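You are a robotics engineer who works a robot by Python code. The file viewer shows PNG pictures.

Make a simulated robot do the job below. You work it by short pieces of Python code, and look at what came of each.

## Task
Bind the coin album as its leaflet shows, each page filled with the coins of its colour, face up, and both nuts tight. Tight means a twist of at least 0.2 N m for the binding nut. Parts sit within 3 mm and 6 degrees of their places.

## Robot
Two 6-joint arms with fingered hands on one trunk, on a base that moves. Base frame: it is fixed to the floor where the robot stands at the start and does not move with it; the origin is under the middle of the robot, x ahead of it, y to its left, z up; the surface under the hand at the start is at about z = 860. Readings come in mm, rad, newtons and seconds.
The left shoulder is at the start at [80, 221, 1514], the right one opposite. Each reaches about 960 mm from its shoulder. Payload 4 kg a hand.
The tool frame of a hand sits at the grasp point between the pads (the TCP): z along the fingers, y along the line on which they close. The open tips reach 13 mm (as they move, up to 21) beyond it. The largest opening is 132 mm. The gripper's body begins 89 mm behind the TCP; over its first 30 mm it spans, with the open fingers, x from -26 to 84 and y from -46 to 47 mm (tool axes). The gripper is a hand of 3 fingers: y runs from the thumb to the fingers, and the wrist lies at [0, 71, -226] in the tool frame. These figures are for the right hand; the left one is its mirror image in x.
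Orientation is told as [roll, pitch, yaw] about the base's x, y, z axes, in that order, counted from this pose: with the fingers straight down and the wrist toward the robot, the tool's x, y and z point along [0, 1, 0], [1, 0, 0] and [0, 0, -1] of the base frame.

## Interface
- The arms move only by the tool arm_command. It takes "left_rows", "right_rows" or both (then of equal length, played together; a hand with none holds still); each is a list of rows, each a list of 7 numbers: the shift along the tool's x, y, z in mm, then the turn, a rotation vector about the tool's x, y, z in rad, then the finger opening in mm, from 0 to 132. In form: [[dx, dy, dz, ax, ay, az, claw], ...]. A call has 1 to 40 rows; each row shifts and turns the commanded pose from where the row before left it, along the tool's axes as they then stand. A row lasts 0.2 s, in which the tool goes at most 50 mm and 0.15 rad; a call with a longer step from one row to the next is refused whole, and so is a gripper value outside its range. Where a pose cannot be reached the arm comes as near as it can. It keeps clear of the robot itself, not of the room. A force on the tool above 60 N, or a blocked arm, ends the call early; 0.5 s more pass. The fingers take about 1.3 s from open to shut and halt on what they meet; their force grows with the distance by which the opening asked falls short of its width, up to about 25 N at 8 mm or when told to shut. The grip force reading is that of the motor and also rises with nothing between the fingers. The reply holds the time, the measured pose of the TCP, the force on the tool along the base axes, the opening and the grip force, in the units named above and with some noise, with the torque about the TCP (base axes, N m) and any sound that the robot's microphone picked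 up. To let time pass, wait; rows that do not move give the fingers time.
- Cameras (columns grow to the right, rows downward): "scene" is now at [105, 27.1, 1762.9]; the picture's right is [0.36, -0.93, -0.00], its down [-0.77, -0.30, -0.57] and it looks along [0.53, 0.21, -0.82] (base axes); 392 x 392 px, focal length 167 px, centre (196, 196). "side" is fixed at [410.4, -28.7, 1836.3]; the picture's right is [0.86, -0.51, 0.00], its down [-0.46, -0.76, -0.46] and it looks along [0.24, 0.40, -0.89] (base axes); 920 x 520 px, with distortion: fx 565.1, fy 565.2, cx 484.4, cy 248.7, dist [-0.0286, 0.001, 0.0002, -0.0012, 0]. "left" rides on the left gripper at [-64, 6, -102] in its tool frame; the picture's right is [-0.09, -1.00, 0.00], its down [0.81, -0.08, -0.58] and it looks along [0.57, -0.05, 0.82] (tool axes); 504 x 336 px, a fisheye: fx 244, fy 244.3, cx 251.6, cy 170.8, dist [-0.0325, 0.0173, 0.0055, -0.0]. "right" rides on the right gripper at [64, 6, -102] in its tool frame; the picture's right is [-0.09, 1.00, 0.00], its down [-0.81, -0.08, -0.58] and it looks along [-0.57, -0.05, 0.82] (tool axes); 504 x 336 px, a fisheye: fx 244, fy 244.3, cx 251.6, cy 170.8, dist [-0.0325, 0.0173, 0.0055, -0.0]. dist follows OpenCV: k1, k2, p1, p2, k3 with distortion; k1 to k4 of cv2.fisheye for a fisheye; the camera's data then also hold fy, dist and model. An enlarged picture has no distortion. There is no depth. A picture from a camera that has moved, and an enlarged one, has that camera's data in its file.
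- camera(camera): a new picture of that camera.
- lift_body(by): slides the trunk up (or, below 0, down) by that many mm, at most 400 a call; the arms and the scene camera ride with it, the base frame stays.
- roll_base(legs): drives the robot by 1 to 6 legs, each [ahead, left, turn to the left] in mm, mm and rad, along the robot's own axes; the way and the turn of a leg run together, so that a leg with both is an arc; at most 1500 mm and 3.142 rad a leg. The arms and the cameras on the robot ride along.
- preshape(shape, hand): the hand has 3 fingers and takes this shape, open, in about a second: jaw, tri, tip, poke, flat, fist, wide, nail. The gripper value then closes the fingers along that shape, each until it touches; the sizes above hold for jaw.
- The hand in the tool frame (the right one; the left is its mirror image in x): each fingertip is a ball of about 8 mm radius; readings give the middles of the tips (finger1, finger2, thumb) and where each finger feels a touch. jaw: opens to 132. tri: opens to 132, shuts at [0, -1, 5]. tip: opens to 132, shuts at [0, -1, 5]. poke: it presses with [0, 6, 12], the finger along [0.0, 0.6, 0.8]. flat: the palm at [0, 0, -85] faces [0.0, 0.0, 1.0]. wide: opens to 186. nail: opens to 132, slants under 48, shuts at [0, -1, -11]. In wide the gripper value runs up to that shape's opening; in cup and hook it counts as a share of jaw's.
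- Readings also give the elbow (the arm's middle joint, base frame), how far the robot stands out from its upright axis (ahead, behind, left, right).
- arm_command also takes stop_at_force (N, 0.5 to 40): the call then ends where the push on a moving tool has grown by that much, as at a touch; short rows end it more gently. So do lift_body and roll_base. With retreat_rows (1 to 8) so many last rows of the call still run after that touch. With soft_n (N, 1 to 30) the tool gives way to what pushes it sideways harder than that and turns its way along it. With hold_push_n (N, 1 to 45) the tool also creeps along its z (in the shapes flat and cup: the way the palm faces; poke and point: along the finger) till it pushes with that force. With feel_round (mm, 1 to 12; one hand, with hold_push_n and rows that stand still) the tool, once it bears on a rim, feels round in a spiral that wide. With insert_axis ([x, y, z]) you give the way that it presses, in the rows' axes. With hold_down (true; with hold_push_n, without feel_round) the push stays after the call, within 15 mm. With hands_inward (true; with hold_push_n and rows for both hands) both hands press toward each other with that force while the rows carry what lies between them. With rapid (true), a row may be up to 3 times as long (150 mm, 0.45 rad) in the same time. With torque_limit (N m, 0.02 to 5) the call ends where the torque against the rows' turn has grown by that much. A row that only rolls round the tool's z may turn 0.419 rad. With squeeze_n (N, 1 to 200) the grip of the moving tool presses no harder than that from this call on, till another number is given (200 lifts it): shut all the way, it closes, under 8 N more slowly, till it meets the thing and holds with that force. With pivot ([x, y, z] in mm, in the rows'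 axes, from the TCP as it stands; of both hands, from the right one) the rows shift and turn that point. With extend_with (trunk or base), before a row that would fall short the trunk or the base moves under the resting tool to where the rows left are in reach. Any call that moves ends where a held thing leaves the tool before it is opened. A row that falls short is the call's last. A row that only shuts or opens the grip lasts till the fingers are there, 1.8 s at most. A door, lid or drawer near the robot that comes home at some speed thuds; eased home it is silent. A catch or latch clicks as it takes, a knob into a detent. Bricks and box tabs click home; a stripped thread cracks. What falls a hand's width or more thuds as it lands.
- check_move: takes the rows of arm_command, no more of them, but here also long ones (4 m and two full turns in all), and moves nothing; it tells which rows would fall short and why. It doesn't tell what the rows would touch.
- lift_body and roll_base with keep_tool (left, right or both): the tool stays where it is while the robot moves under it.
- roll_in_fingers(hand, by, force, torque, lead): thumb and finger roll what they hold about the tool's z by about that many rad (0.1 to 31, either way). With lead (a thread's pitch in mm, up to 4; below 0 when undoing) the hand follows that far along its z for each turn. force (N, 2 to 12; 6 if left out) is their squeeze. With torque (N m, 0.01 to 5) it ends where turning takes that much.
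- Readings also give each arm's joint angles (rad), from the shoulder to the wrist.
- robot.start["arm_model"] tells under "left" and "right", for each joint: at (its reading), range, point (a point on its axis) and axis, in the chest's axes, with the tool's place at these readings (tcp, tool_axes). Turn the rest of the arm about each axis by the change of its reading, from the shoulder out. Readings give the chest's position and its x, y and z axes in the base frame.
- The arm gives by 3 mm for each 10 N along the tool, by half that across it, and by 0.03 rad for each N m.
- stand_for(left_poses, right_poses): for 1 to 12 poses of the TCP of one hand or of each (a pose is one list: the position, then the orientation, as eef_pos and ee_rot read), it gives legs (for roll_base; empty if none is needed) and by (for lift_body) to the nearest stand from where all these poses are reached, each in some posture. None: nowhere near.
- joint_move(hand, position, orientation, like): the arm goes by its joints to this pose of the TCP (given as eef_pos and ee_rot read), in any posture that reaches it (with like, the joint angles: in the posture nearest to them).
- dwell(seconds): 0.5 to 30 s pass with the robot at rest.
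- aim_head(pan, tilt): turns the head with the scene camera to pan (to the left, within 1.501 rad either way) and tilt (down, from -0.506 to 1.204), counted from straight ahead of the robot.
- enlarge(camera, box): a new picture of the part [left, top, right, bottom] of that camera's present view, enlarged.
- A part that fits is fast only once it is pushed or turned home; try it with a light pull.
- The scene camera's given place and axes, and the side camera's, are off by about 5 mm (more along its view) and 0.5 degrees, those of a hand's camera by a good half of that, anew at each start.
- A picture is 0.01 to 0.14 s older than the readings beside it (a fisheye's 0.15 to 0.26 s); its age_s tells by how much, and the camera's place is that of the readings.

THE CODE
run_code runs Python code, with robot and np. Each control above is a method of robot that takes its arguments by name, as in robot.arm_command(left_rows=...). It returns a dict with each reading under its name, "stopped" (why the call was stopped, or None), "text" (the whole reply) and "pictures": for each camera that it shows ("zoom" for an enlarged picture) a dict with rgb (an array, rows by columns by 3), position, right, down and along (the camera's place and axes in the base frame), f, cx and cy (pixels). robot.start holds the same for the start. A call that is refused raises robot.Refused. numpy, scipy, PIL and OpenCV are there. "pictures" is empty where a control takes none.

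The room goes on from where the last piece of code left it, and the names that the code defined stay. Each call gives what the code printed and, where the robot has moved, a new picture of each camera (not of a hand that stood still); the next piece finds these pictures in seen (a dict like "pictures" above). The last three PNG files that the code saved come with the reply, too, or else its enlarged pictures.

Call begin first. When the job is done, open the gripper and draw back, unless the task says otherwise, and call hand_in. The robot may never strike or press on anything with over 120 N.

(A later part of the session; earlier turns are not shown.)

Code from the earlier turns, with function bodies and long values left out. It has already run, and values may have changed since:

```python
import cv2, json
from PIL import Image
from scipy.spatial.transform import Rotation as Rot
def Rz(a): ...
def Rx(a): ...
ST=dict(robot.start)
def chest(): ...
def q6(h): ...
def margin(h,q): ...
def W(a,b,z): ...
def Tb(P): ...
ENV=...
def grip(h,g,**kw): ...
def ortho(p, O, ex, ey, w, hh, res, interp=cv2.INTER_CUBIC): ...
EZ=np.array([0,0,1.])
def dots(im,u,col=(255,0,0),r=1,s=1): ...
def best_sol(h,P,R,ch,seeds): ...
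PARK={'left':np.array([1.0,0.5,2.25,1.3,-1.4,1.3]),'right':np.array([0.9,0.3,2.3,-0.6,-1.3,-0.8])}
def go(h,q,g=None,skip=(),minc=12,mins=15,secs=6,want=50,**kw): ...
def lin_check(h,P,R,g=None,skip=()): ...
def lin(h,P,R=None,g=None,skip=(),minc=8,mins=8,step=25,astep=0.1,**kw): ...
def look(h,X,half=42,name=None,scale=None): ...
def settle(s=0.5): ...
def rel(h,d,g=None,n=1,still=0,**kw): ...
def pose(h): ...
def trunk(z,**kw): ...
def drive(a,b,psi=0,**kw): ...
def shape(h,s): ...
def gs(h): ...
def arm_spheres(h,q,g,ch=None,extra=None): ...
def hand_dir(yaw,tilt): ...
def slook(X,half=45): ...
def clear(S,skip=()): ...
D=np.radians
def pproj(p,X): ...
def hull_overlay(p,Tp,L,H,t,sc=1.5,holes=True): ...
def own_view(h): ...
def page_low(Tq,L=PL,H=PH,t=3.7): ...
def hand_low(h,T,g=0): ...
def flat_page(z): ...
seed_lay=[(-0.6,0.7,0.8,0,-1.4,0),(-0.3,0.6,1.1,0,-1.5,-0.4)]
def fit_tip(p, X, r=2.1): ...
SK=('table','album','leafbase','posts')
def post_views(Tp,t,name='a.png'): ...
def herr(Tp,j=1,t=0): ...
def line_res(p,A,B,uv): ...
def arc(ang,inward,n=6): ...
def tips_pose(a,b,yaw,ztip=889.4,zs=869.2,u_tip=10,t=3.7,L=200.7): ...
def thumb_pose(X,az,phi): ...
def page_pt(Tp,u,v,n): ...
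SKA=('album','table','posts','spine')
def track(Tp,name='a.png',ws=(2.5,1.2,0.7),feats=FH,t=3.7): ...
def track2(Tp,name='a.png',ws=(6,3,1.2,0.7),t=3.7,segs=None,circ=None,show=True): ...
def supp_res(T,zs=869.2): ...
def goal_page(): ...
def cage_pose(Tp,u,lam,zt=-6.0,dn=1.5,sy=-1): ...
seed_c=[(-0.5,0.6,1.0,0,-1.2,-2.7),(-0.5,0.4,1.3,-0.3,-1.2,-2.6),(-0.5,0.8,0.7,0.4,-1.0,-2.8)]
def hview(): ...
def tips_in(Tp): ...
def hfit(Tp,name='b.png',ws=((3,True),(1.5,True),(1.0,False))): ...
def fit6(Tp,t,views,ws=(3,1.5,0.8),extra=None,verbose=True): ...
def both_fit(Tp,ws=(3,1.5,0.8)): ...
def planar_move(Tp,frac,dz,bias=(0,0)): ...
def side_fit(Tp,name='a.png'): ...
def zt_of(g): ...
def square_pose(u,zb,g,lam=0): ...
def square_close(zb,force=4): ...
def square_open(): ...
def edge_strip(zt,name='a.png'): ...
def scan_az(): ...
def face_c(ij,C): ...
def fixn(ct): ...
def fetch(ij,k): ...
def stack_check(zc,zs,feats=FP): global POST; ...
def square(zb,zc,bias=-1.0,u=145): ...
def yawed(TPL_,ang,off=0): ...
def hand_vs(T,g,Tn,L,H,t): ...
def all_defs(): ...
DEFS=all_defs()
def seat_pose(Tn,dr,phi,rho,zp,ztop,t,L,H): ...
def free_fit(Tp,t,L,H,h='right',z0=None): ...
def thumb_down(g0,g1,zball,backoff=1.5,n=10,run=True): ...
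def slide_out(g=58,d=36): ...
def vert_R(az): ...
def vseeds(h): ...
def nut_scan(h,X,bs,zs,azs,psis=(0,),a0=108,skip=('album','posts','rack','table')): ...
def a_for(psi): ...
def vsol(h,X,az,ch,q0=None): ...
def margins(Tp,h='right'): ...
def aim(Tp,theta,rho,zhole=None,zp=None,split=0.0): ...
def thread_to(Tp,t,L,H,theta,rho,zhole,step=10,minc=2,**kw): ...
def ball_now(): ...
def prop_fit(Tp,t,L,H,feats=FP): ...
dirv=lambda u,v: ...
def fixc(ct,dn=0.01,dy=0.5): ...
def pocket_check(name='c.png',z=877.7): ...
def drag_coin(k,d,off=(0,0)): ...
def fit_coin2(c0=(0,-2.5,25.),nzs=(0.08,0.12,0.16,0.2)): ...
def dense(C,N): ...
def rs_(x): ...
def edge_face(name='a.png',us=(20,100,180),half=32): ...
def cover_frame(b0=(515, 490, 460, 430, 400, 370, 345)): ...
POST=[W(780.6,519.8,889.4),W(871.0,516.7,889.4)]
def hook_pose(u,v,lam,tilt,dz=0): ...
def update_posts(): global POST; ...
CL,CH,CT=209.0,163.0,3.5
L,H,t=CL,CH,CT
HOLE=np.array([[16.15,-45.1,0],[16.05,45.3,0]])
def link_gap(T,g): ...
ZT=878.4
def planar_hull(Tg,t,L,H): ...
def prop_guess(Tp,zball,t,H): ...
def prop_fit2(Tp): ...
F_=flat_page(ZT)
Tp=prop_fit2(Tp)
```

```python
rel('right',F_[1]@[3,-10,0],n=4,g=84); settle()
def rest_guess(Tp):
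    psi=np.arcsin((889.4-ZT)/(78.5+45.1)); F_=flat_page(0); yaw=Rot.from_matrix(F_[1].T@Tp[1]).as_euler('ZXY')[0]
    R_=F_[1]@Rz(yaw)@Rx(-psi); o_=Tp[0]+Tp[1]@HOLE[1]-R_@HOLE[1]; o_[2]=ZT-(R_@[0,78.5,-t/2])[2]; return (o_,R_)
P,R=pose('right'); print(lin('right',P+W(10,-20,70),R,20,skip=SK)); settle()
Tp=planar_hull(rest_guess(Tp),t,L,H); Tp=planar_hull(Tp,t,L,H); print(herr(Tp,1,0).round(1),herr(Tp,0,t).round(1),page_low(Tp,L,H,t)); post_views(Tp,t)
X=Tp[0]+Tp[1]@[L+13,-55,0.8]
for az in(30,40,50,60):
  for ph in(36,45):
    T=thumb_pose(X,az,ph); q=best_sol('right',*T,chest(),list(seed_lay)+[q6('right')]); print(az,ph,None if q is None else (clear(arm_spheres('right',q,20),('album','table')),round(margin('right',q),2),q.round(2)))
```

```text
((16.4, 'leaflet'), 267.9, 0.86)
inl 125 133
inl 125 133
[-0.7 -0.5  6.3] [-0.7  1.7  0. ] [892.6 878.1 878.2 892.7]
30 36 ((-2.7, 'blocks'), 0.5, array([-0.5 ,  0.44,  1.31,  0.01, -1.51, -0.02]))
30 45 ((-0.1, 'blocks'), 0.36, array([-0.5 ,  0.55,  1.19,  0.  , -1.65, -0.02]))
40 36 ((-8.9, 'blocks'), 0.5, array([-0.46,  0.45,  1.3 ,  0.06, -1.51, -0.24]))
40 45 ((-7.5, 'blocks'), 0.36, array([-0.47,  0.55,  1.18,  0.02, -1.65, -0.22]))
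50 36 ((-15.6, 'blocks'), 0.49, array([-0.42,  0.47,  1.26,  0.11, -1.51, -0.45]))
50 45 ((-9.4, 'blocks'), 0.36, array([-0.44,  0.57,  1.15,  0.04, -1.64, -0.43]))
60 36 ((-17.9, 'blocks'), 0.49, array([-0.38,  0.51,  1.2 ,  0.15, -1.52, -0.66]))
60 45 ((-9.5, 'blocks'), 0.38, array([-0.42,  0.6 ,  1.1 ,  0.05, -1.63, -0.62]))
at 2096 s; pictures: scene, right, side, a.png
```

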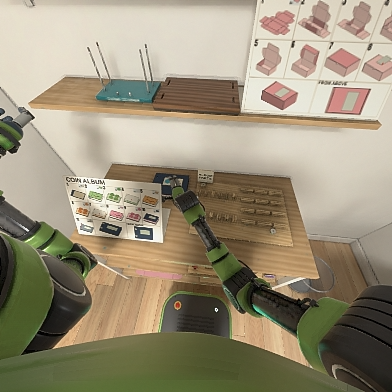

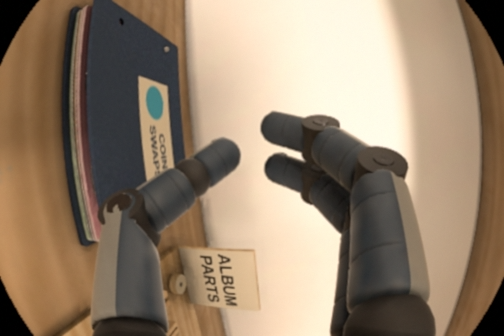

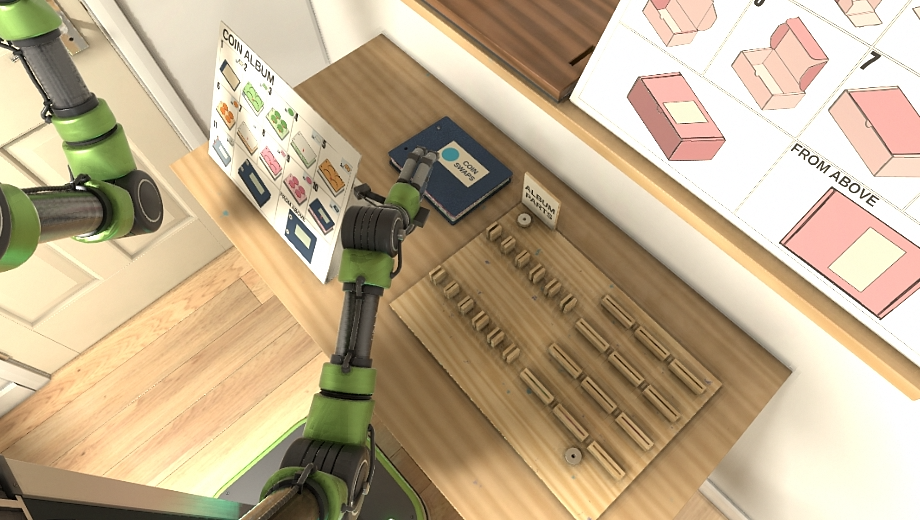

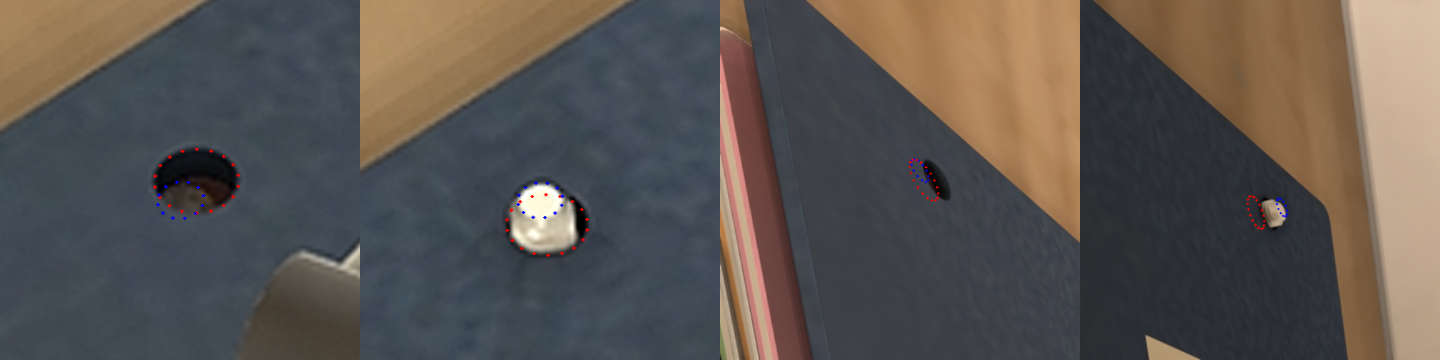

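```python
X=Tp[0]+Tp[1]@[L+14,-62,0.8]; T=thumb_pose(X,20,44); q=best_sol('right',T[0]+[0,0,45],T[1],chest(),list(seed_lay)+[q6('right')])
print(lin_check('right',T[0]+[0,0,45],T[1],20),clear(arm_spheres('right',best_sol('right',*T,chest(),[q]),20),('album','table')))
print(go('right',q,20,secs=8)); print(lin('right',T[0]+[0,0,12],T[1],20,skip=('album','table'),step=8)); settle()
print(lin('right',*T,20,skip=('album','table'),minc=4,step=2,stop_at_force=1.5)); settle(); gs('right'); print(((ball_now()-Tp[0])@Tp[1]).round(1))
p=look('right',Tp[0]+Tp[1]@[L,-62,0],50); im=p['rgb'].copy(); dots(im,pproj(p,Tp[0]+np.array([[L,v,t/2] for v in np.arange(-80,0,2)])@Tp[1].T)); Image.fromarray(im).save('b.png'); post_views(Tp,t)
```

```text
((20.1, 'leaflet'), 292.8, 0.24) (7.2, 'blocks')
path clearances [18, 38]
((11.1, 'leaflet'), 284.1, 0.24)
((11.6, 'blocks'), 331.4, 0.29)
((7.2, 'blocks'), 332.3, 0.34)
w 20.0 g 0.1 tips [[11.9, 18.3, 5.4], [-12.6, 18.4, 5.4], [-0.3, -18.7, 4.4]] touch None F [0.0, -0.4, 0.5]
[222.3 -61.7   0.8]
at 2102 s; pictures: scene, right, side, b.png, a.png
```

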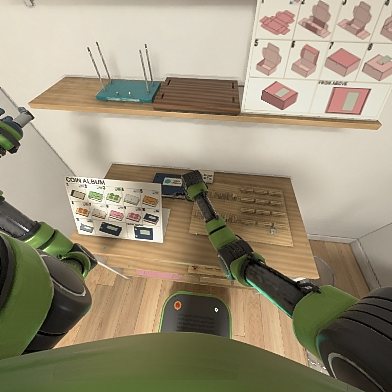

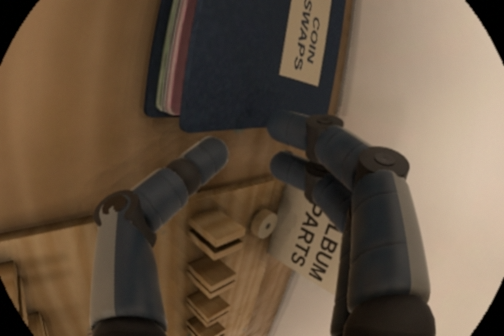

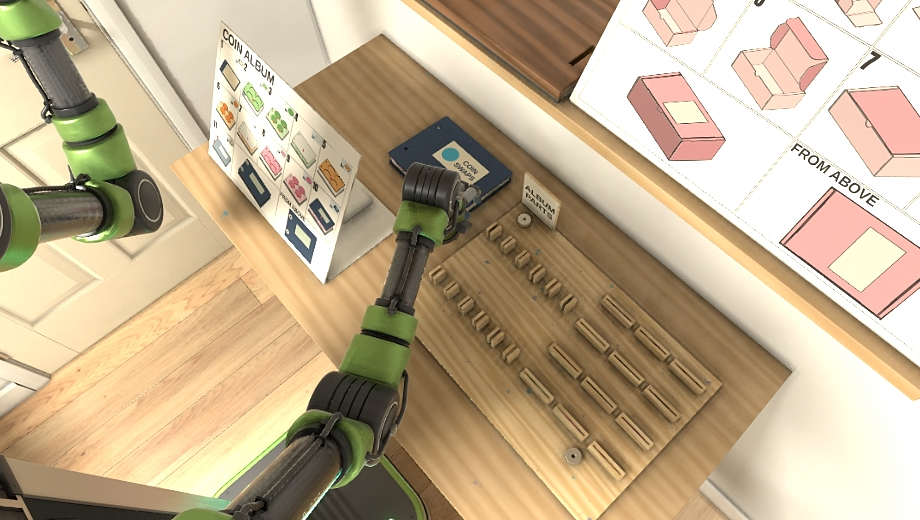

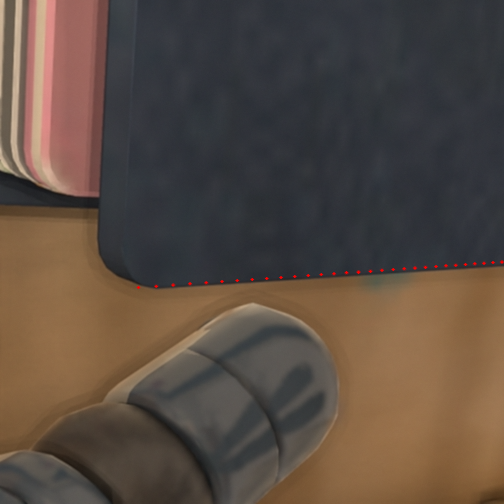

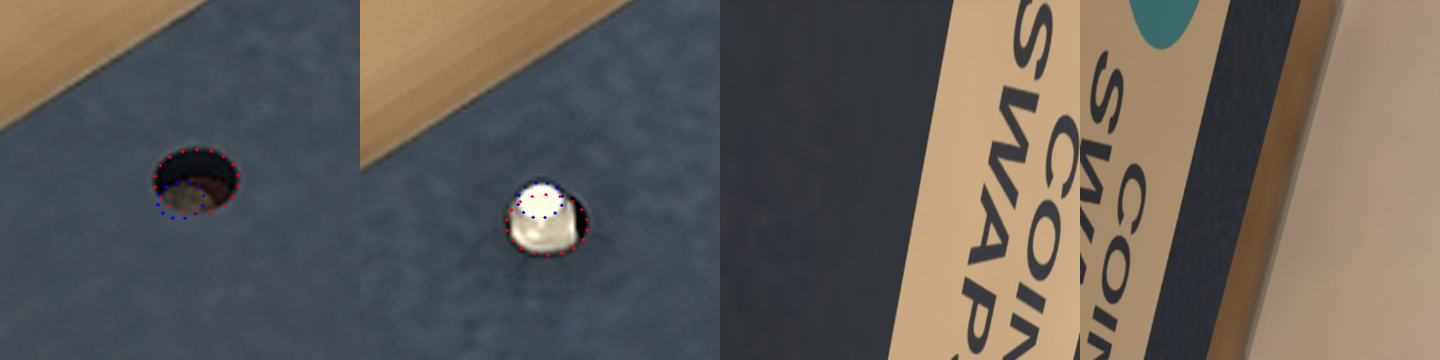

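```python
def hole_crop(j=0):
    p=slook((POST[0]+POST[1])/2); u=pproj(p,POST[j]); im=cv2.resize(p['rgb'],None,fx=4,fy=4,interpolation=cv2.INTER_CUBIC); x,y=(u*4).astype(int)
    v=im[y-10:y+10,x-10:x+10].mean(); return im[y-120:y+120,x-100:x+100],v
rel('right',F_[1]@[-3.2,0,0],n=5,stop_at_force=2); settle(); ims=[]
for i in range(7):
    rel('right',F_[1]@[-0.7,-0.7,0],n=3,stop_at_force=2); settle(); im,v=hole_crop(); ims.append(im); print(i,round(v),ST['right_contact_force'],ST.get('right_touch') if 'right_touch' in ST['text'] else None)
    if v>110: break
Image.fromarray(np.hstack(ims)).save('a.png')
```

```text
0 59 [0.0, -0.7, 0.5] None
1 204 [0.2, 0.1, 0.0] None
at 2107 s; pictures: scene, right, side, a.png
```

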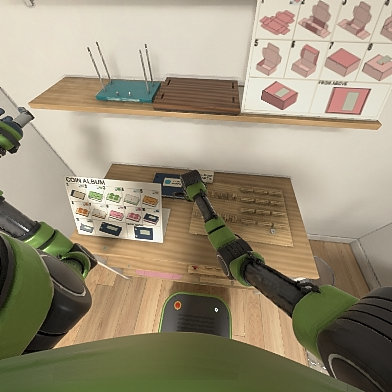

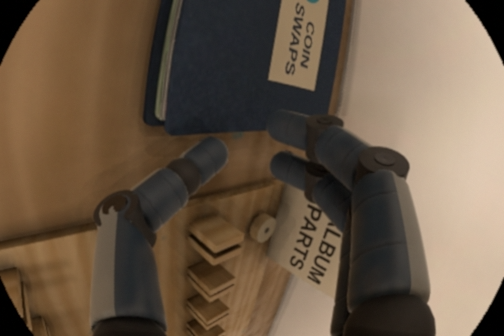

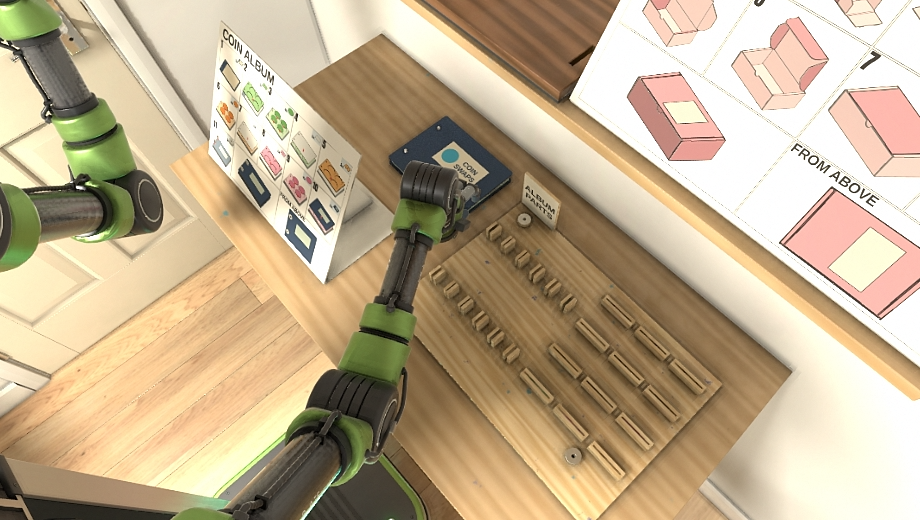

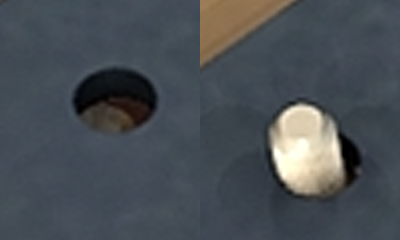

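```python
rel('right',F_[1]@[5,0,3],n=3); rel('right',[0,0,50],n=4); settle(); print(go('right',PARK['right'],30,secs=8))
def cover_state(zc=880.15):
    global POST
    p=slook((POST[0]+POST[1])/2); tips=[fit_tip(p,X) for X in POST]; print('tips',Tb(np.array(tips)).round(1).tolist()); POST=tips
    F0=flat_page(zc); Tg=(F0[0]-F0[1]@[4.1,0,0],F0[1]); T=planar_hull(Tg,CT,CL,CH); T=planar_hull(T,CT,CL,CH)
    print('cover centre offset',((T[0]+T[1]@[CL/2,0,0]-Tg[0])@Tg[1]-[CL/2,0,0]).round(2),'turn deg',np.degrees(Rot.from_matrix(Tg[1].T@T[1]).as_rotvec()).round(2),herr(T,0).round(1),herr(T,1).round(1))
    p=slook(W(820,430,870),56); Image.fromarray(hull_overlay(p,T,CL,CH,CT)).save('b.png'); Image.fromarray(np.vstack([edge_strip(z) for z in (860,881.9)])).save('c.png'); post_views(T,CT); return T
Tp=cover_state(); cover_frame()
```

```text
path clearances [42, 50, 53, 72]
((42.6, 'sign'), 331.4, 0.2)
tips [[781.8, 519.7, 889.4], [872.1, 516.9, 889.4]]
inl 61 107
inl 75 110
cover centre offset [-0.93 -0.12  0.  ] turn deg [0.   0.   0.77] [ 1.2 -0.3  9.2] [ 1.2 -1.6  9.2]
edge at u=12: -81.35 slope -0.0010 0.02
at 2117 s; pictures: scene, right, side, b.png, c.png, a.png
```

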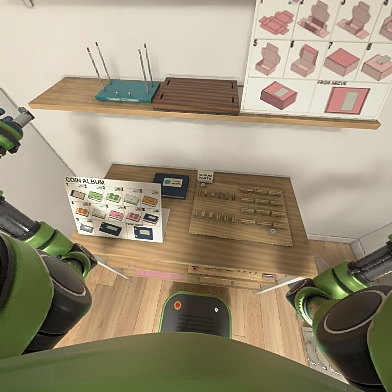

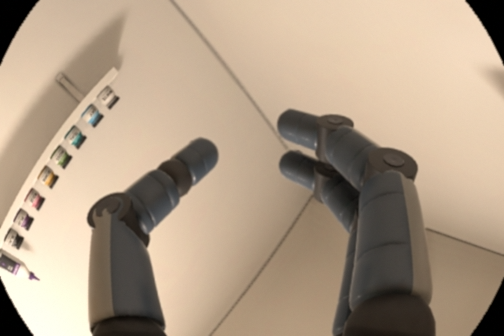

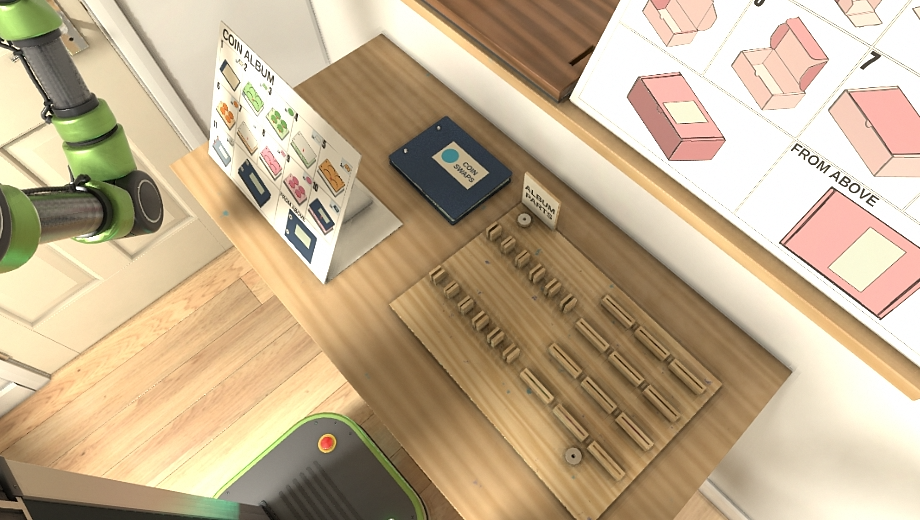

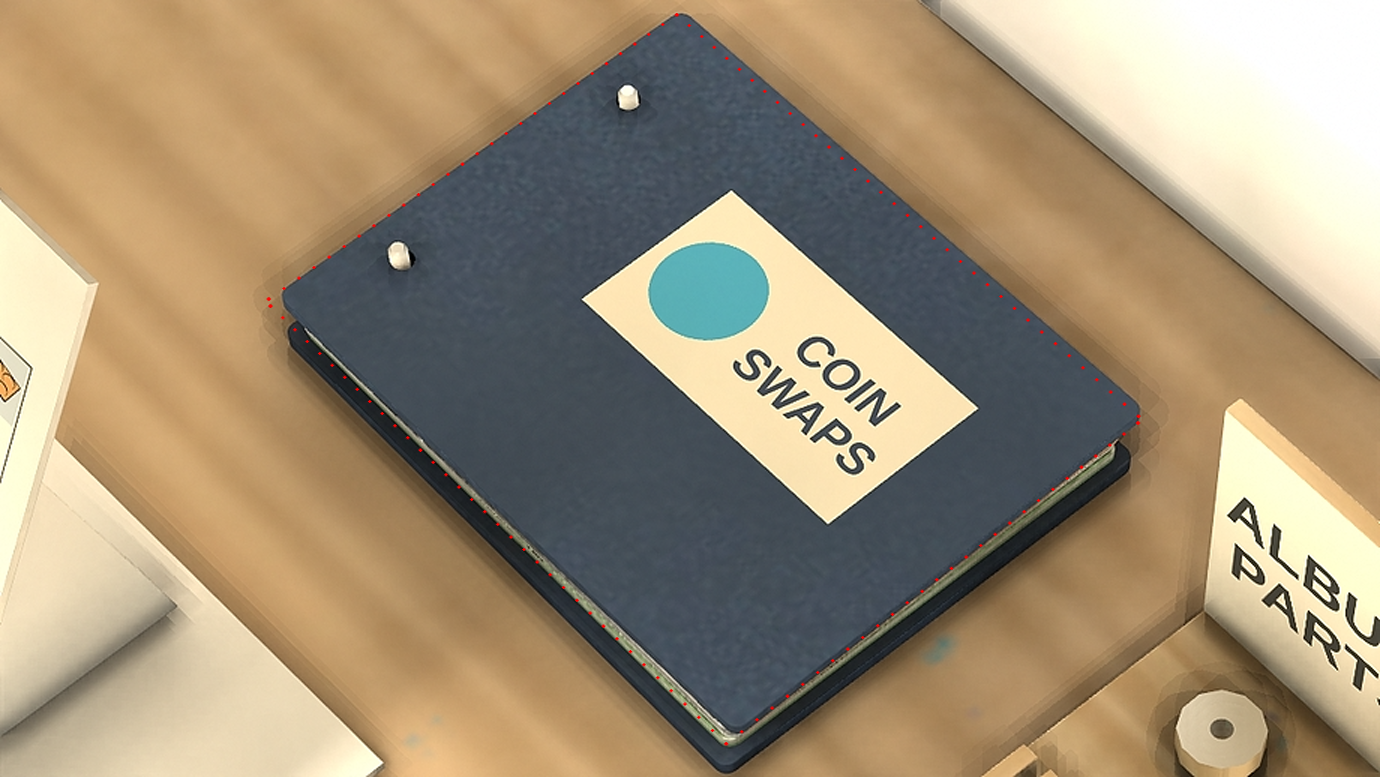

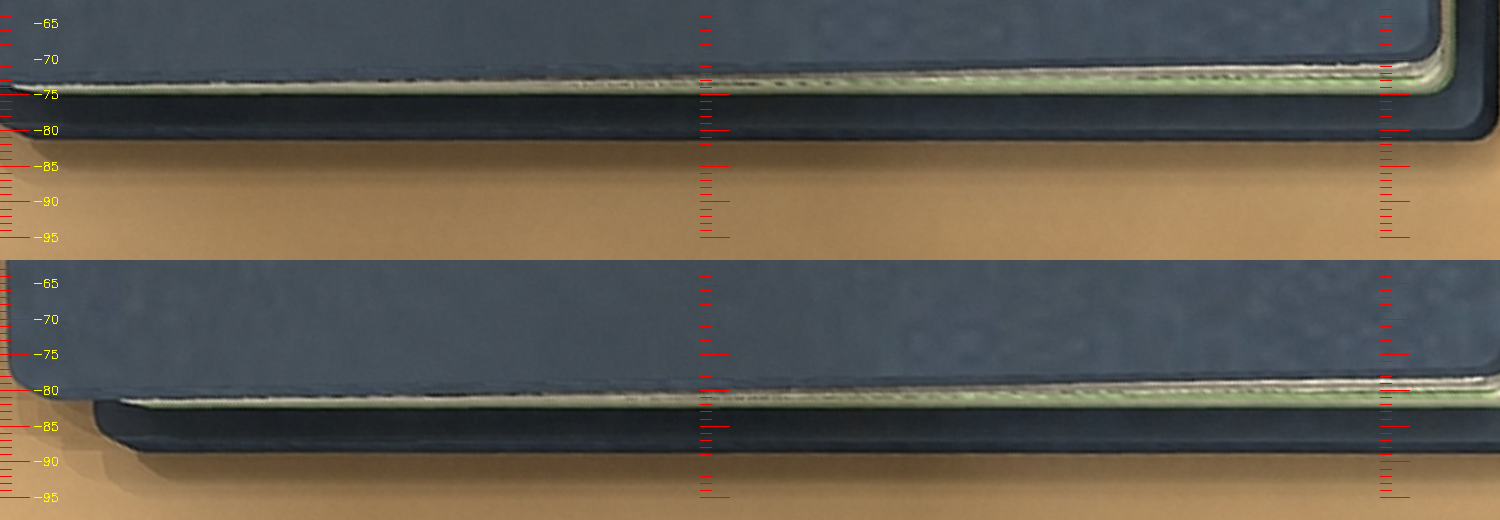

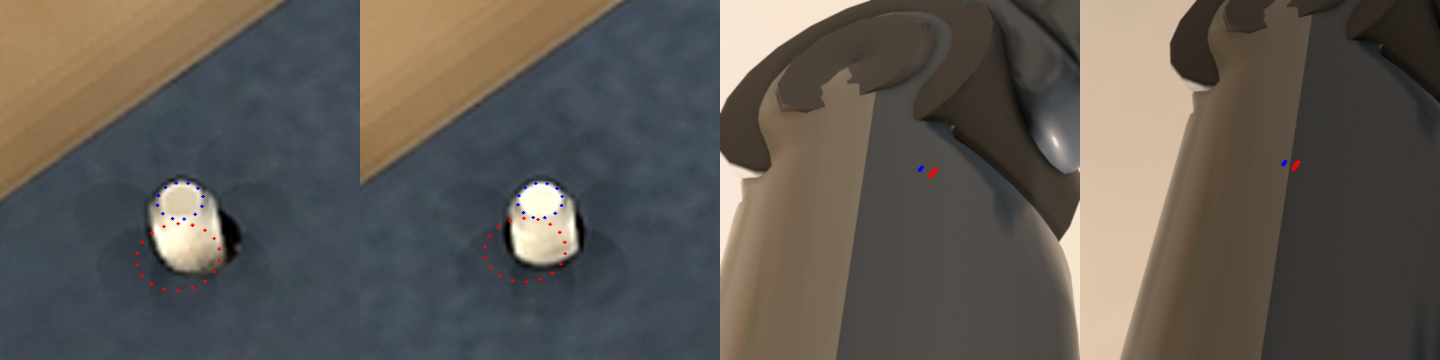

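```python
ENV['album']=([733,320,850],[915,540,884])
trunk(1410); drive(108,350,0)
F_=flat_page(871); R=hand_dir(20,24); X=page_pt(F_,140,-77,0)+[0,0,36]-R[:,2]*22
print(lin_check('right',X,R,50,skip=('table',)) if False else '',hand_low('right',(X,R),40))
for az in(20,24,28,32):
    R=hand_dir(az,22); q=best_sol('right',X,R,chest(),seed_lay); print(az,clear(arm_spheres('right',q,40)),round(margin('right',q),2),Tb(X+R@[64,6,-102]).round(0))
```

```text
trunk [  59.3  227.6 1408.1] None
base (array([ 107.861,  351.631, 1408.306]), np.float64(-0.0004366146402360882)) [24.7, 369.8, 0.229] None
 (np.float64(876.1), array([669., 365., 887.]))
20 (3.9, 'album') 0.73 [618. 414. 960.]
24 (3.8, 'album') 0.73 [617. 407. 960.]
28 (3.5, 'album') 0.73 [616. 399. 960.]
32 (3.3, 'album') 0.73 [615. 391. 960.]
at 2120 s; pictures: scene, right, left, side
```

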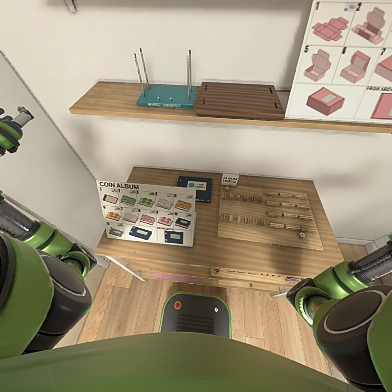

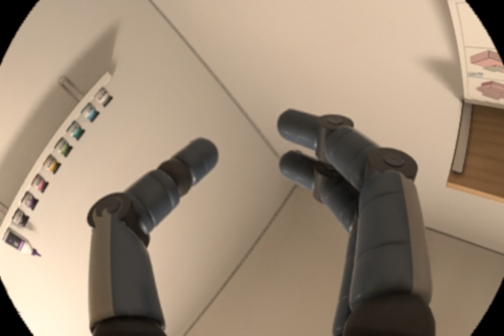

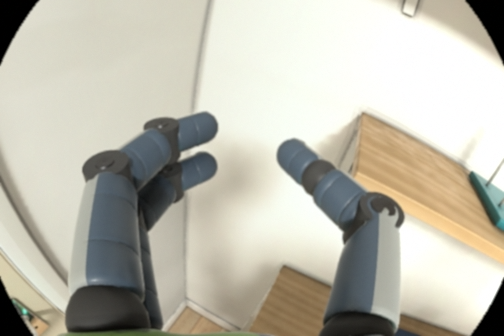

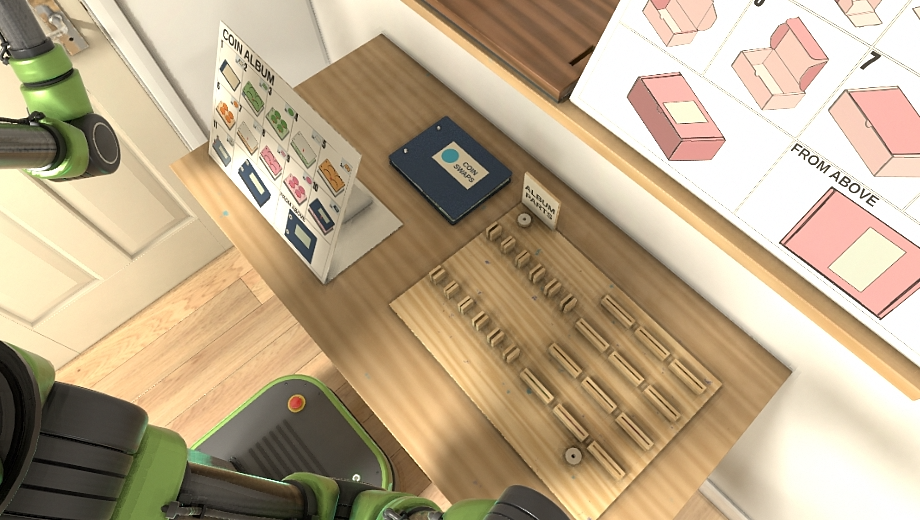

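```python
best=[]
for az in(26,32,38):
  for ro in(0,15,25):
    R=hand_dir(az,8)@Rz(D(-ro)); X=page_pt(F_,135,-108,0); X[2]=921
    if (X+R@[64,6,-102])[2]>(X+hand_dir(az,8)@[64,6,-102])[2]: R=hand_dir(az,8)@Rz(D(ro))
    q=best_sol('right',X,R,chest(),seed_lay)
    if q is not None: print(az,ro,clear(arm_spheres('right',q,10)),round(margin('right',q),2),Tb(X+R@[64,6,-102]).round(0)); best.append((az,ro,X,R))
```

```text
26 0 (11.1, 'table') 0.91 [597. 412. 941.]
26 15 (12.6, 'table') 0.92 [595. 411. 925.]
26 25 (15.3, 'table') 0.93 [595. 408. 914.]
32 0 (11.1, 'table') 0.91 [596. 400. 941.]
32 15 (12.6, 'table') 0.91 [595. 398. 925.]
32 25 (15.3, 'table') 0.92 [595. 395. 914.]
38 0 (11.1, 'table') 0.93 [597. 387. 941.]
38 15 (12.6, 'table') 0.92 [595. 386. 925.]
38 25 (15.3, 'table') 0.92 [596. 382. 914.]
at 2120 s; pictures: none, as the robot has not moved
```

```python
az,ro,XV,RV=best[5]; q=best_sol('right',XV+[0,0,60],RV,chest(),seed_lay); print(go('right',q,10,secs=10)); print(lin('right',XV,RV,10,step=10)); settle()
def edge_face(name='a.png',us=(20,100,180),half=32):
    ims=[]; F0=flat_page(872)
    for u in us:
        C=page_pt(F0,u,-77.15,0); p=look('right',C,half); d=(C-np.array(p['position']))@F0[1]; k=-d[2]/d[1]
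        im=(np.clip(ortho(p,C,F0[1][:,0],-EZ,400,600,0.06).astype(float)*1.5,0,255)).astype(np.uint8)
        for z in(860,865,870,875,880,885):
            j=int(round(300-(z-872)/0.06)); im[j,:25]=(255,0,0); im[j,-25:]=(255,0,0); cv2.putText(im,str(z),(27,j+4),0,0.35,(255,255,0))
        cv2.putText(im,'u=%d dz/dv=%.2f'%(u,k),(100,15),0,0.5,(255,255,0)); ims.append(im)
    Image.fromarray(np.hstack(ims)).save(name)
edge_face(us=(25,70,105,180)); Image.fromarray(look('right',page_pt(F_,70,-77,0),110)['rgb']).resize((1008,1008),Image.BICUBIC).save('b.png')
```

```text
path clearances [82, 67, 77, 24]
((19.5, 'leaflet'), 364.7, 0.25)
((15.3, 'table'), 367.7, 0.81)
at 2130 s; pictures: scene, right, side, a.png, b.png
```

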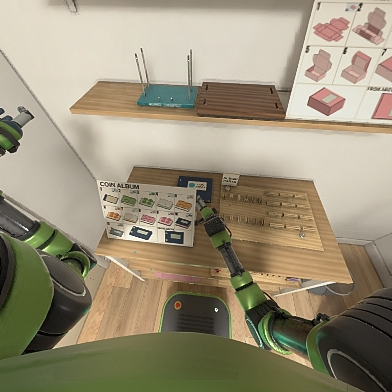

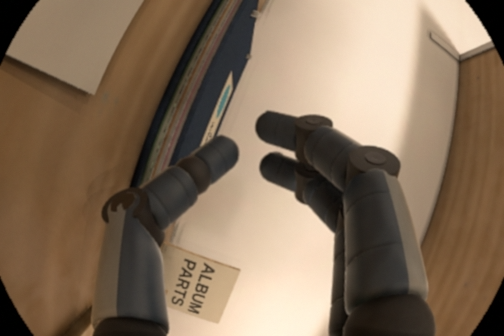

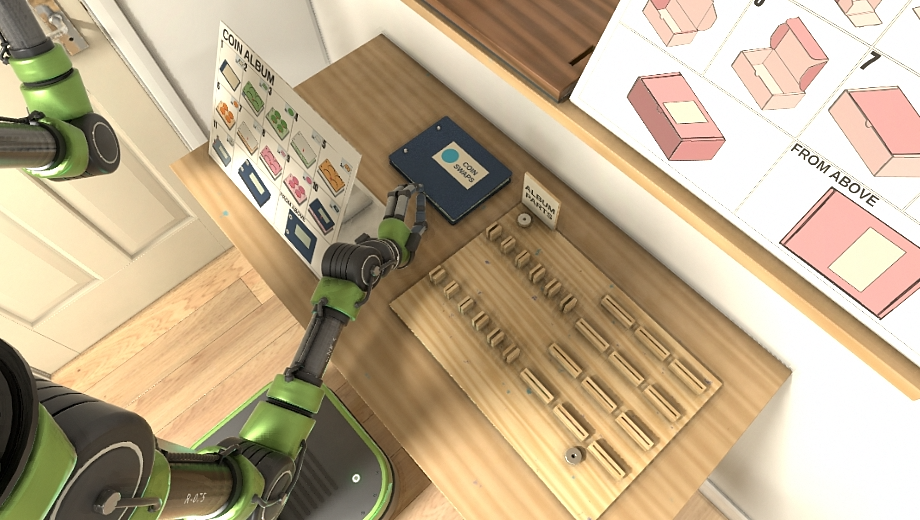

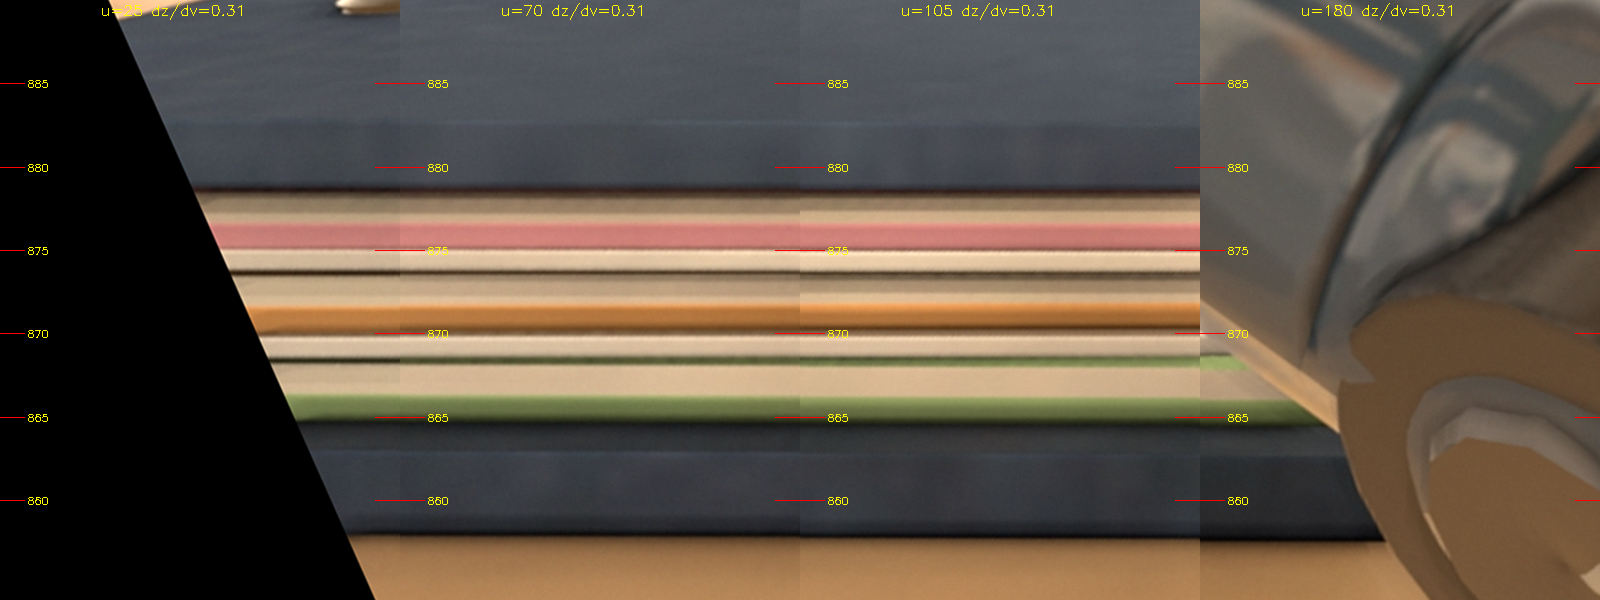

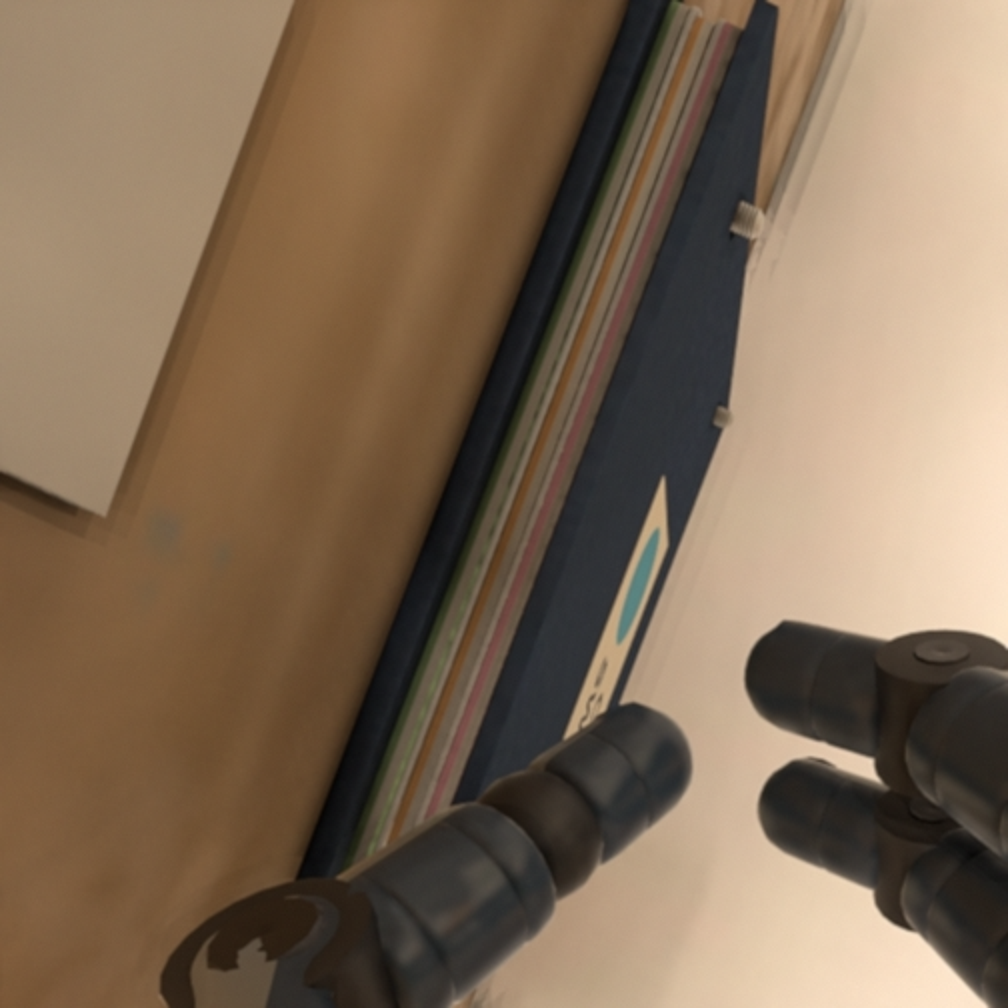

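```python
all_defs()
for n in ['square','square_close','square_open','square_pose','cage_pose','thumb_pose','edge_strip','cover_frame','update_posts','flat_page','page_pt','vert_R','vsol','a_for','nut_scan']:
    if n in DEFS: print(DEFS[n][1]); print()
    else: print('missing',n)
```

```text
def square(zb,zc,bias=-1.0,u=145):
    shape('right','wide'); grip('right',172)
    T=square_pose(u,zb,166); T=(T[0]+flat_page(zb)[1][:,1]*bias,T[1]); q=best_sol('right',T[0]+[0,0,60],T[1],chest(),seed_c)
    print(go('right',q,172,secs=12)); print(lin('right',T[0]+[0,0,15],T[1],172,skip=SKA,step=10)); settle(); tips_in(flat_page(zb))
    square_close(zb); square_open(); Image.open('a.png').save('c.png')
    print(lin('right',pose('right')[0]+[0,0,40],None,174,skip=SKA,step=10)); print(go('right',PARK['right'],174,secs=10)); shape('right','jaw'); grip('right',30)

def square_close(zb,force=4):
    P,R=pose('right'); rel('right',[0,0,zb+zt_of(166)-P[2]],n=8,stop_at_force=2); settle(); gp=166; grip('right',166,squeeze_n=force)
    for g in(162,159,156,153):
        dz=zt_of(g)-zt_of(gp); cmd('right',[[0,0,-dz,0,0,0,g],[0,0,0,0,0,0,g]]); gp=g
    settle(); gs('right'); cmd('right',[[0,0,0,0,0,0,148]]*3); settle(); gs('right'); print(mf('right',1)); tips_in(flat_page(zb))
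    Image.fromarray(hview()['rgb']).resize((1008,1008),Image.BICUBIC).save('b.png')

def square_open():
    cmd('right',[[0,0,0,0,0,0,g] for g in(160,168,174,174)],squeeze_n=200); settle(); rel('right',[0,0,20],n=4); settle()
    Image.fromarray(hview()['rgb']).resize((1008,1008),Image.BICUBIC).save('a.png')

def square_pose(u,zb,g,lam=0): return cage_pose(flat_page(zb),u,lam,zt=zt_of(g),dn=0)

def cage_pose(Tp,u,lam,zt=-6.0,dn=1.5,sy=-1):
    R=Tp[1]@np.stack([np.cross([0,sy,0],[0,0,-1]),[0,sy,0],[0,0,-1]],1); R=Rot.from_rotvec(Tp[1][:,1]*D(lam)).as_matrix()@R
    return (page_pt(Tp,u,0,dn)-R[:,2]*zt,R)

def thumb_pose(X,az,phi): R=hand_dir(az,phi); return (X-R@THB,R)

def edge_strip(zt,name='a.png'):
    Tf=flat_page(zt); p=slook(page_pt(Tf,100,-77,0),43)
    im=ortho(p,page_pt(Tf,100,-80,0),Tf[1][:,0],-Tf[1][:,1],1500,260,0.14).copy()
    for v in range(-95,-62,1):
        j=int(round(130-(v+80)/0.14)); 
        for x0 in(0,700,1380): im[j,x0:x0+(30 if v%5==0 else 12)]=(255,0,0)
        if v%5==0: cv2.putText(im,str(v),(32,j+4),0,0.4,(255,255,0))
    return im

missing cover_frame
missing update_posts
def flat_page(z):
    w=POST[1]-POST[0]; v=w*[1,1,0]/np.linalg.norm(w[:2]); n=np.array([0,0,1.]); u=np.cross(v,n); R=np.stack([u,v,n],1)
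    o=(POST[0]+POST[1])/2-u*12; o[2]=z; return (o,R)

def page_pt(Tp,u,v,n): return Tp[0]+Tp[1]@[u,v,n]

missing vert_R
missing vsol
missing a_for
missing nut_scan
at 2130 s; pictures: none, as the robot has not moved
```

```python
import inspect
DEFS=all_defs()
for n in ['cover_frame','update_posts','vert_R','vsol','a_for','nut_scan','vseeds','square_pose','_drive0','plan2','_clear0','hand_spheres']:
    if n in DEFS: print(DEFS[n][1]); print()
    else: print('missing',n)
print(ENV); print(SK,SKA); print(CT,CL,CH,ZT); print(Tb(pose('right')[0]))
```

```text
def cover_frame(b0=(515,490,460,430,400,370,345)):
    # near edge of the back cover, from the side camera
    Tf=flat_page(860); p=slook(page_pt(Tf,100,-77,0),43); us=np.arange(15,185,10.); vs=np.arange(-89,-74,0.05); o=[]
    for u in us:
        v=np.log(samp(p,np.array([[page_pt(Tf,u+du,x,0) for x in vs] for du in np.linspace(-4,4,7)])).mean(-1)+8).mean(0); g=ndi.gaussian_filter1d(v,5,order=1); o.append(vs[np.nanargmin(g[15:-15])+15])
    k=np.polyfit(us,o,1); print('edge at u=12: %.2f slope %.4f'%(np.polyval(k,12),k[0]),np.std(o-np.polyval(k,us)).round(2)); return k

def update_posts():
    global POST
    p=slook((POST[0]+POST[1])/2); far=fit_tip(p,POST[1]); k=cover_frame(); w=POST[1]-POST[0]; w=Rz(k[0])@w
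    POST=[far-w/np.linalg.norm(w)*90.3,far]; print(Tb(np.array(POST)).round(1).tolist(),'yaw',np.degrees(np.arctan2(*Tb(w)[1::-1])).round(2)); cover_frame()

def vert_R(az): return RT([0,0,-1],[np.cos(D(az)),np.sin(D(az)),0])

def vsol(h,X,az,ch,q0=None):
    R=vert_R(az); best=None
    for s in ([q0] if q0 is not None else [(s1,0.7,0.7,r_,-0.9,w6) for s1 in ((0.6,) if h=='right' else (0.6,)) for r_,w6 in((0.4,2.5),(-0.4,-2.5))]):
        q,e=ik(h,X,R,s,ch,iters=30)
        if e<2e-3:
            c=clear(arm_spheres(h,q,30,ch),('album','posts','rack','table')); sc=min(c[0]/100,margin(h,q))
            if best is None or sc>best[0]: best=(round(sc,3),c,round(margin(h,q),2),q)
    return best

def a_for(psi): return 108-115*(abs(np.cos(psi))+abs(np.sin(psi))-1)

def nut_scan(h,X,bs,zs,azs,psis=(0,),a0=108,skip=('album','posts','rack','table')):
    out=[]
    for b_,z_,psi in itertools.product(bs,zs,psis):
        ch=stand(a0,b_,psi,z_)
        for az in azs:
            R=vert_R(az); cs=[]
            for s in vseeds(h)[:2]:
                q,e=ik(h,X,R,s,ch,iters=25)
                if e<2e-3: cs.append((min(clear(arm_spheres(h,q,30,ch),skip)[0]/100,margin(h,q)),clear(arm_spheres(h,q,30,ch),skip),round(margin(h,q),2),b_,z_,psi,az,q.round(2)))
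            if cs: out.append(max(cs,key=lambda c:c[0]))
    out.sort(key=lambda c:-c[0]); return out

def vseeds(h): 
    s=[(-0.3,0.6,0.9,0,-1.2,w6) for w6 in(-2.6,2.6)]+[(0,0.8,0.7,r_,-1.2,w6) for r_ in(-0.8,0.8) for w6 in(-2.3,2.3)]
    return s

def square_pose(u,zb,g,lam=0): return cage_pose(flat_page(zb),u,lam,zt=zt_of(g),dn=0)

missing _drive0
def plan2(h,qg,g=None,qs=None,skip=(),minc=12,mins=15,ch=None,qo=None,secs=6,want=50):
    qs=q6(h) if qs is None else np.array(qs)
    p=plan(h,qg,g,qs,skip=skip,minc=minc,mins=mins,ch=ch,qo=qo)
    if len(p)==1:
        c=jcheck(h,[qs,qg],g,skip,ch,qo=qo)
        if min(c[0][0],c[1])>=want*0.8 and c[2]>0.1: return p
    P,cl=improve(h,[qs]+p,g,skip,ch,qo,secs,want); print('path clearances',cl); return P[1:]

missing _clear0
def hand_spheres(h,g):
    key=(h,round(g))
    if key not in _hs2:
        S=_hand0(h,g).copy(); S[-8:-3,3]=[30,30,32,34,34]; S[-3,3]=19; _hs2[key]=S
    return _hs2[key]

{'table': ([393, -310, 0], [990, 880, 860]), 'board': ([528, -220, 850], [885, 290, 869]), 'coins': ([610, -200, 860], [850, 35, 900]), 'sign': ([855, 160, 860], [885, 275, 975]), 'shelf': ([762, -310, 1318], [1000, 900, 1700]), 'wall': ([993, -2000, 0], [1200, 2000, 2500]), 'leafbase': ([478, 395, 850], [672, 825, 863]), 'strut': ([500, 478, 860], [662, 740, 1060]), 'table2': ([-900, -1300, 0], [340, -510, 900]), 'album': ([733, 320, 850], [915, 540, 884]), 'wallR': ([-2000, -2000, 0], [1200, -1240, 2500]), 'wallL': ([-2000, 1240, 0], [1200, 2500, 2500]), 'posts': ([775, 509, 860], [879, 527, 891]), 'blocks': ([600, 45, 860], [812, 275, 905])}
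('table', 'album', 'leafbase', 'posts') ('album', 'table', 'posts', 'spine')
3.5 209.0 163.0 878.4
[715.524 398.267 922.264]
at 2130 s; pictures: none, as the robot has not moved
```

```python
print(lin('right',XV+[0,0,60],RV,10))
print(go('right',PARK['right'],30,secs=8))
shape('right','wide')
for g in (186,182,178,174,170,166,162,158):
    grip('right',g); settle(); print(g,ST['right_width'],ST['right_fingertips'])
grip('right',184)
```

```text
((19.5, 'leaflet'), 366.9, 0.75)
path clearances [20, 63, 80, 87]
((14.6, 'leaflet'), 366.2, 0.27)
186 183.2 [[12.1, 102.6, -12.6], [-12.2, 101.7, -12.5], [-0.2, -100.5, -13.4]]
182 179.8 [[12.3, 98.5, -10.0], [-11.8, 98.6, -9.8], [-0.3, -99.7, -12.3]]
178 180.6 [[11.2, 97.5, -10.2], [-11.8, 98.3, -9.3], [-0.3, -98.3, -11.1]]
174 175.2 [[12.4, 94.5, -8.0], [-12.8, 95.2, -8.1], [0.5, -96.1, -9.3]]
170 171.5 [[11.8, 92.8, -6.5], [-12.2, 92.1, -7.1], [-0.1, -94.7, -7.7]]
166 165.3 [[12.2, 89.5, -5.7], [-12.9, 90.5, -6.0], [0.0, -91.5, -6.6]]
162 162.8 [[11.9, 89.6, -3.8], [-12.2, 88.5, -3.3], [-0.7, -90.2, -4.6]]
158 155.5 [[11.8, 87.2, -3.8], [-11.7, 87.2, -3.0], [-0.2, -87.7, -3.9]]
at 2150 s; pictures: scene, right, side
```

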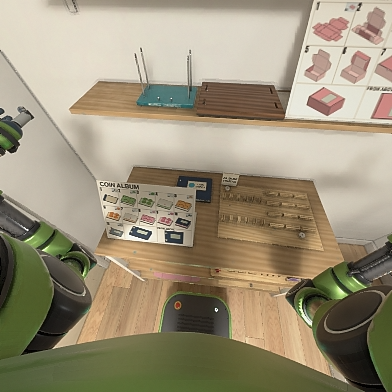

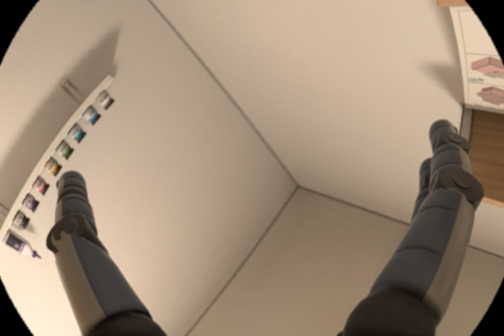

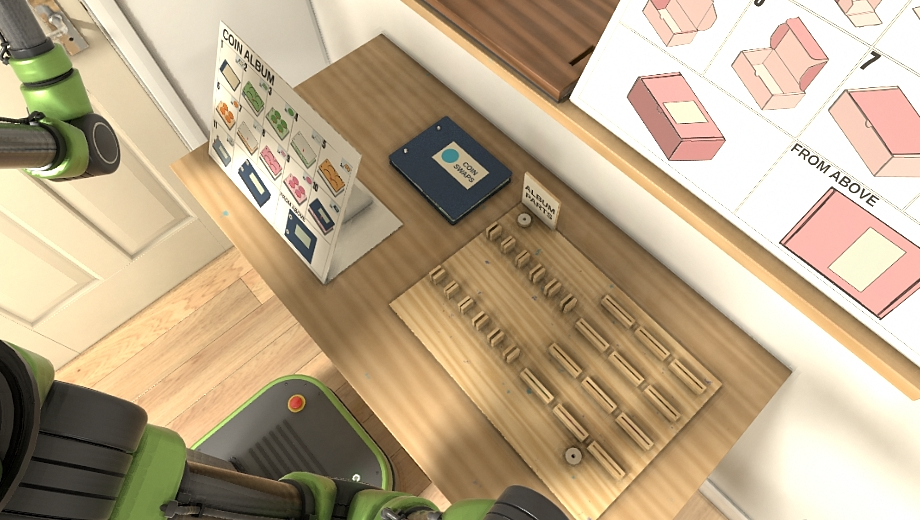

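```python
def zt_of(g): return float(np.interp(g,[150,153,156,160,166,170,174,178,182,186],[-0.3,-1.0,-2.4,-4.0,-5.9,-7.0,-8.4,-10.2,-11,-12.8]))
update_posts()
s0=edge_strip(883.3); Image.fromarray(s0).save('c.png')
grip('right',180)
zb=881.7
T=square_pose(150,zb,172); T=(T[0]+flat_page(zb)[1][:,1]*2.0,T[1]); q=best_sol('right',T[0]+[0,0,60],T[1],chest(),seed_c)
print(go('right',q,180,secs=12)); print(lin('right',T[0]+[0,0,15],T[1],180,skip=SKA,step=10)); settle(); tips_in(flat_page(zb))
Image.fromarray(hview()['rgb']).resize((1008,1008),Image.BICUBIC).save('b.png')
```

```text
edge at u=12: -81.36 slope -0.0010 0.02
[[781.9, 519.8, 889.4], [872.1, 516.9, 889.4]] yaw -1.84
edge at u=12: -81.41 slope 0.0000 0.02
path clearances [48, 50, 51, 46, 34]
((26.9, 'leaflet'), 335.1, 0.26)
((27.9, 'leaflet'), 335.4, 0.39)
[[160.9, -96.5, 18.3], [136.4, -97.2, 19.1], [148.9, 101.4, 17.8]]
at 2161 s; pictures: scene, right, side, c.png, b.png
```

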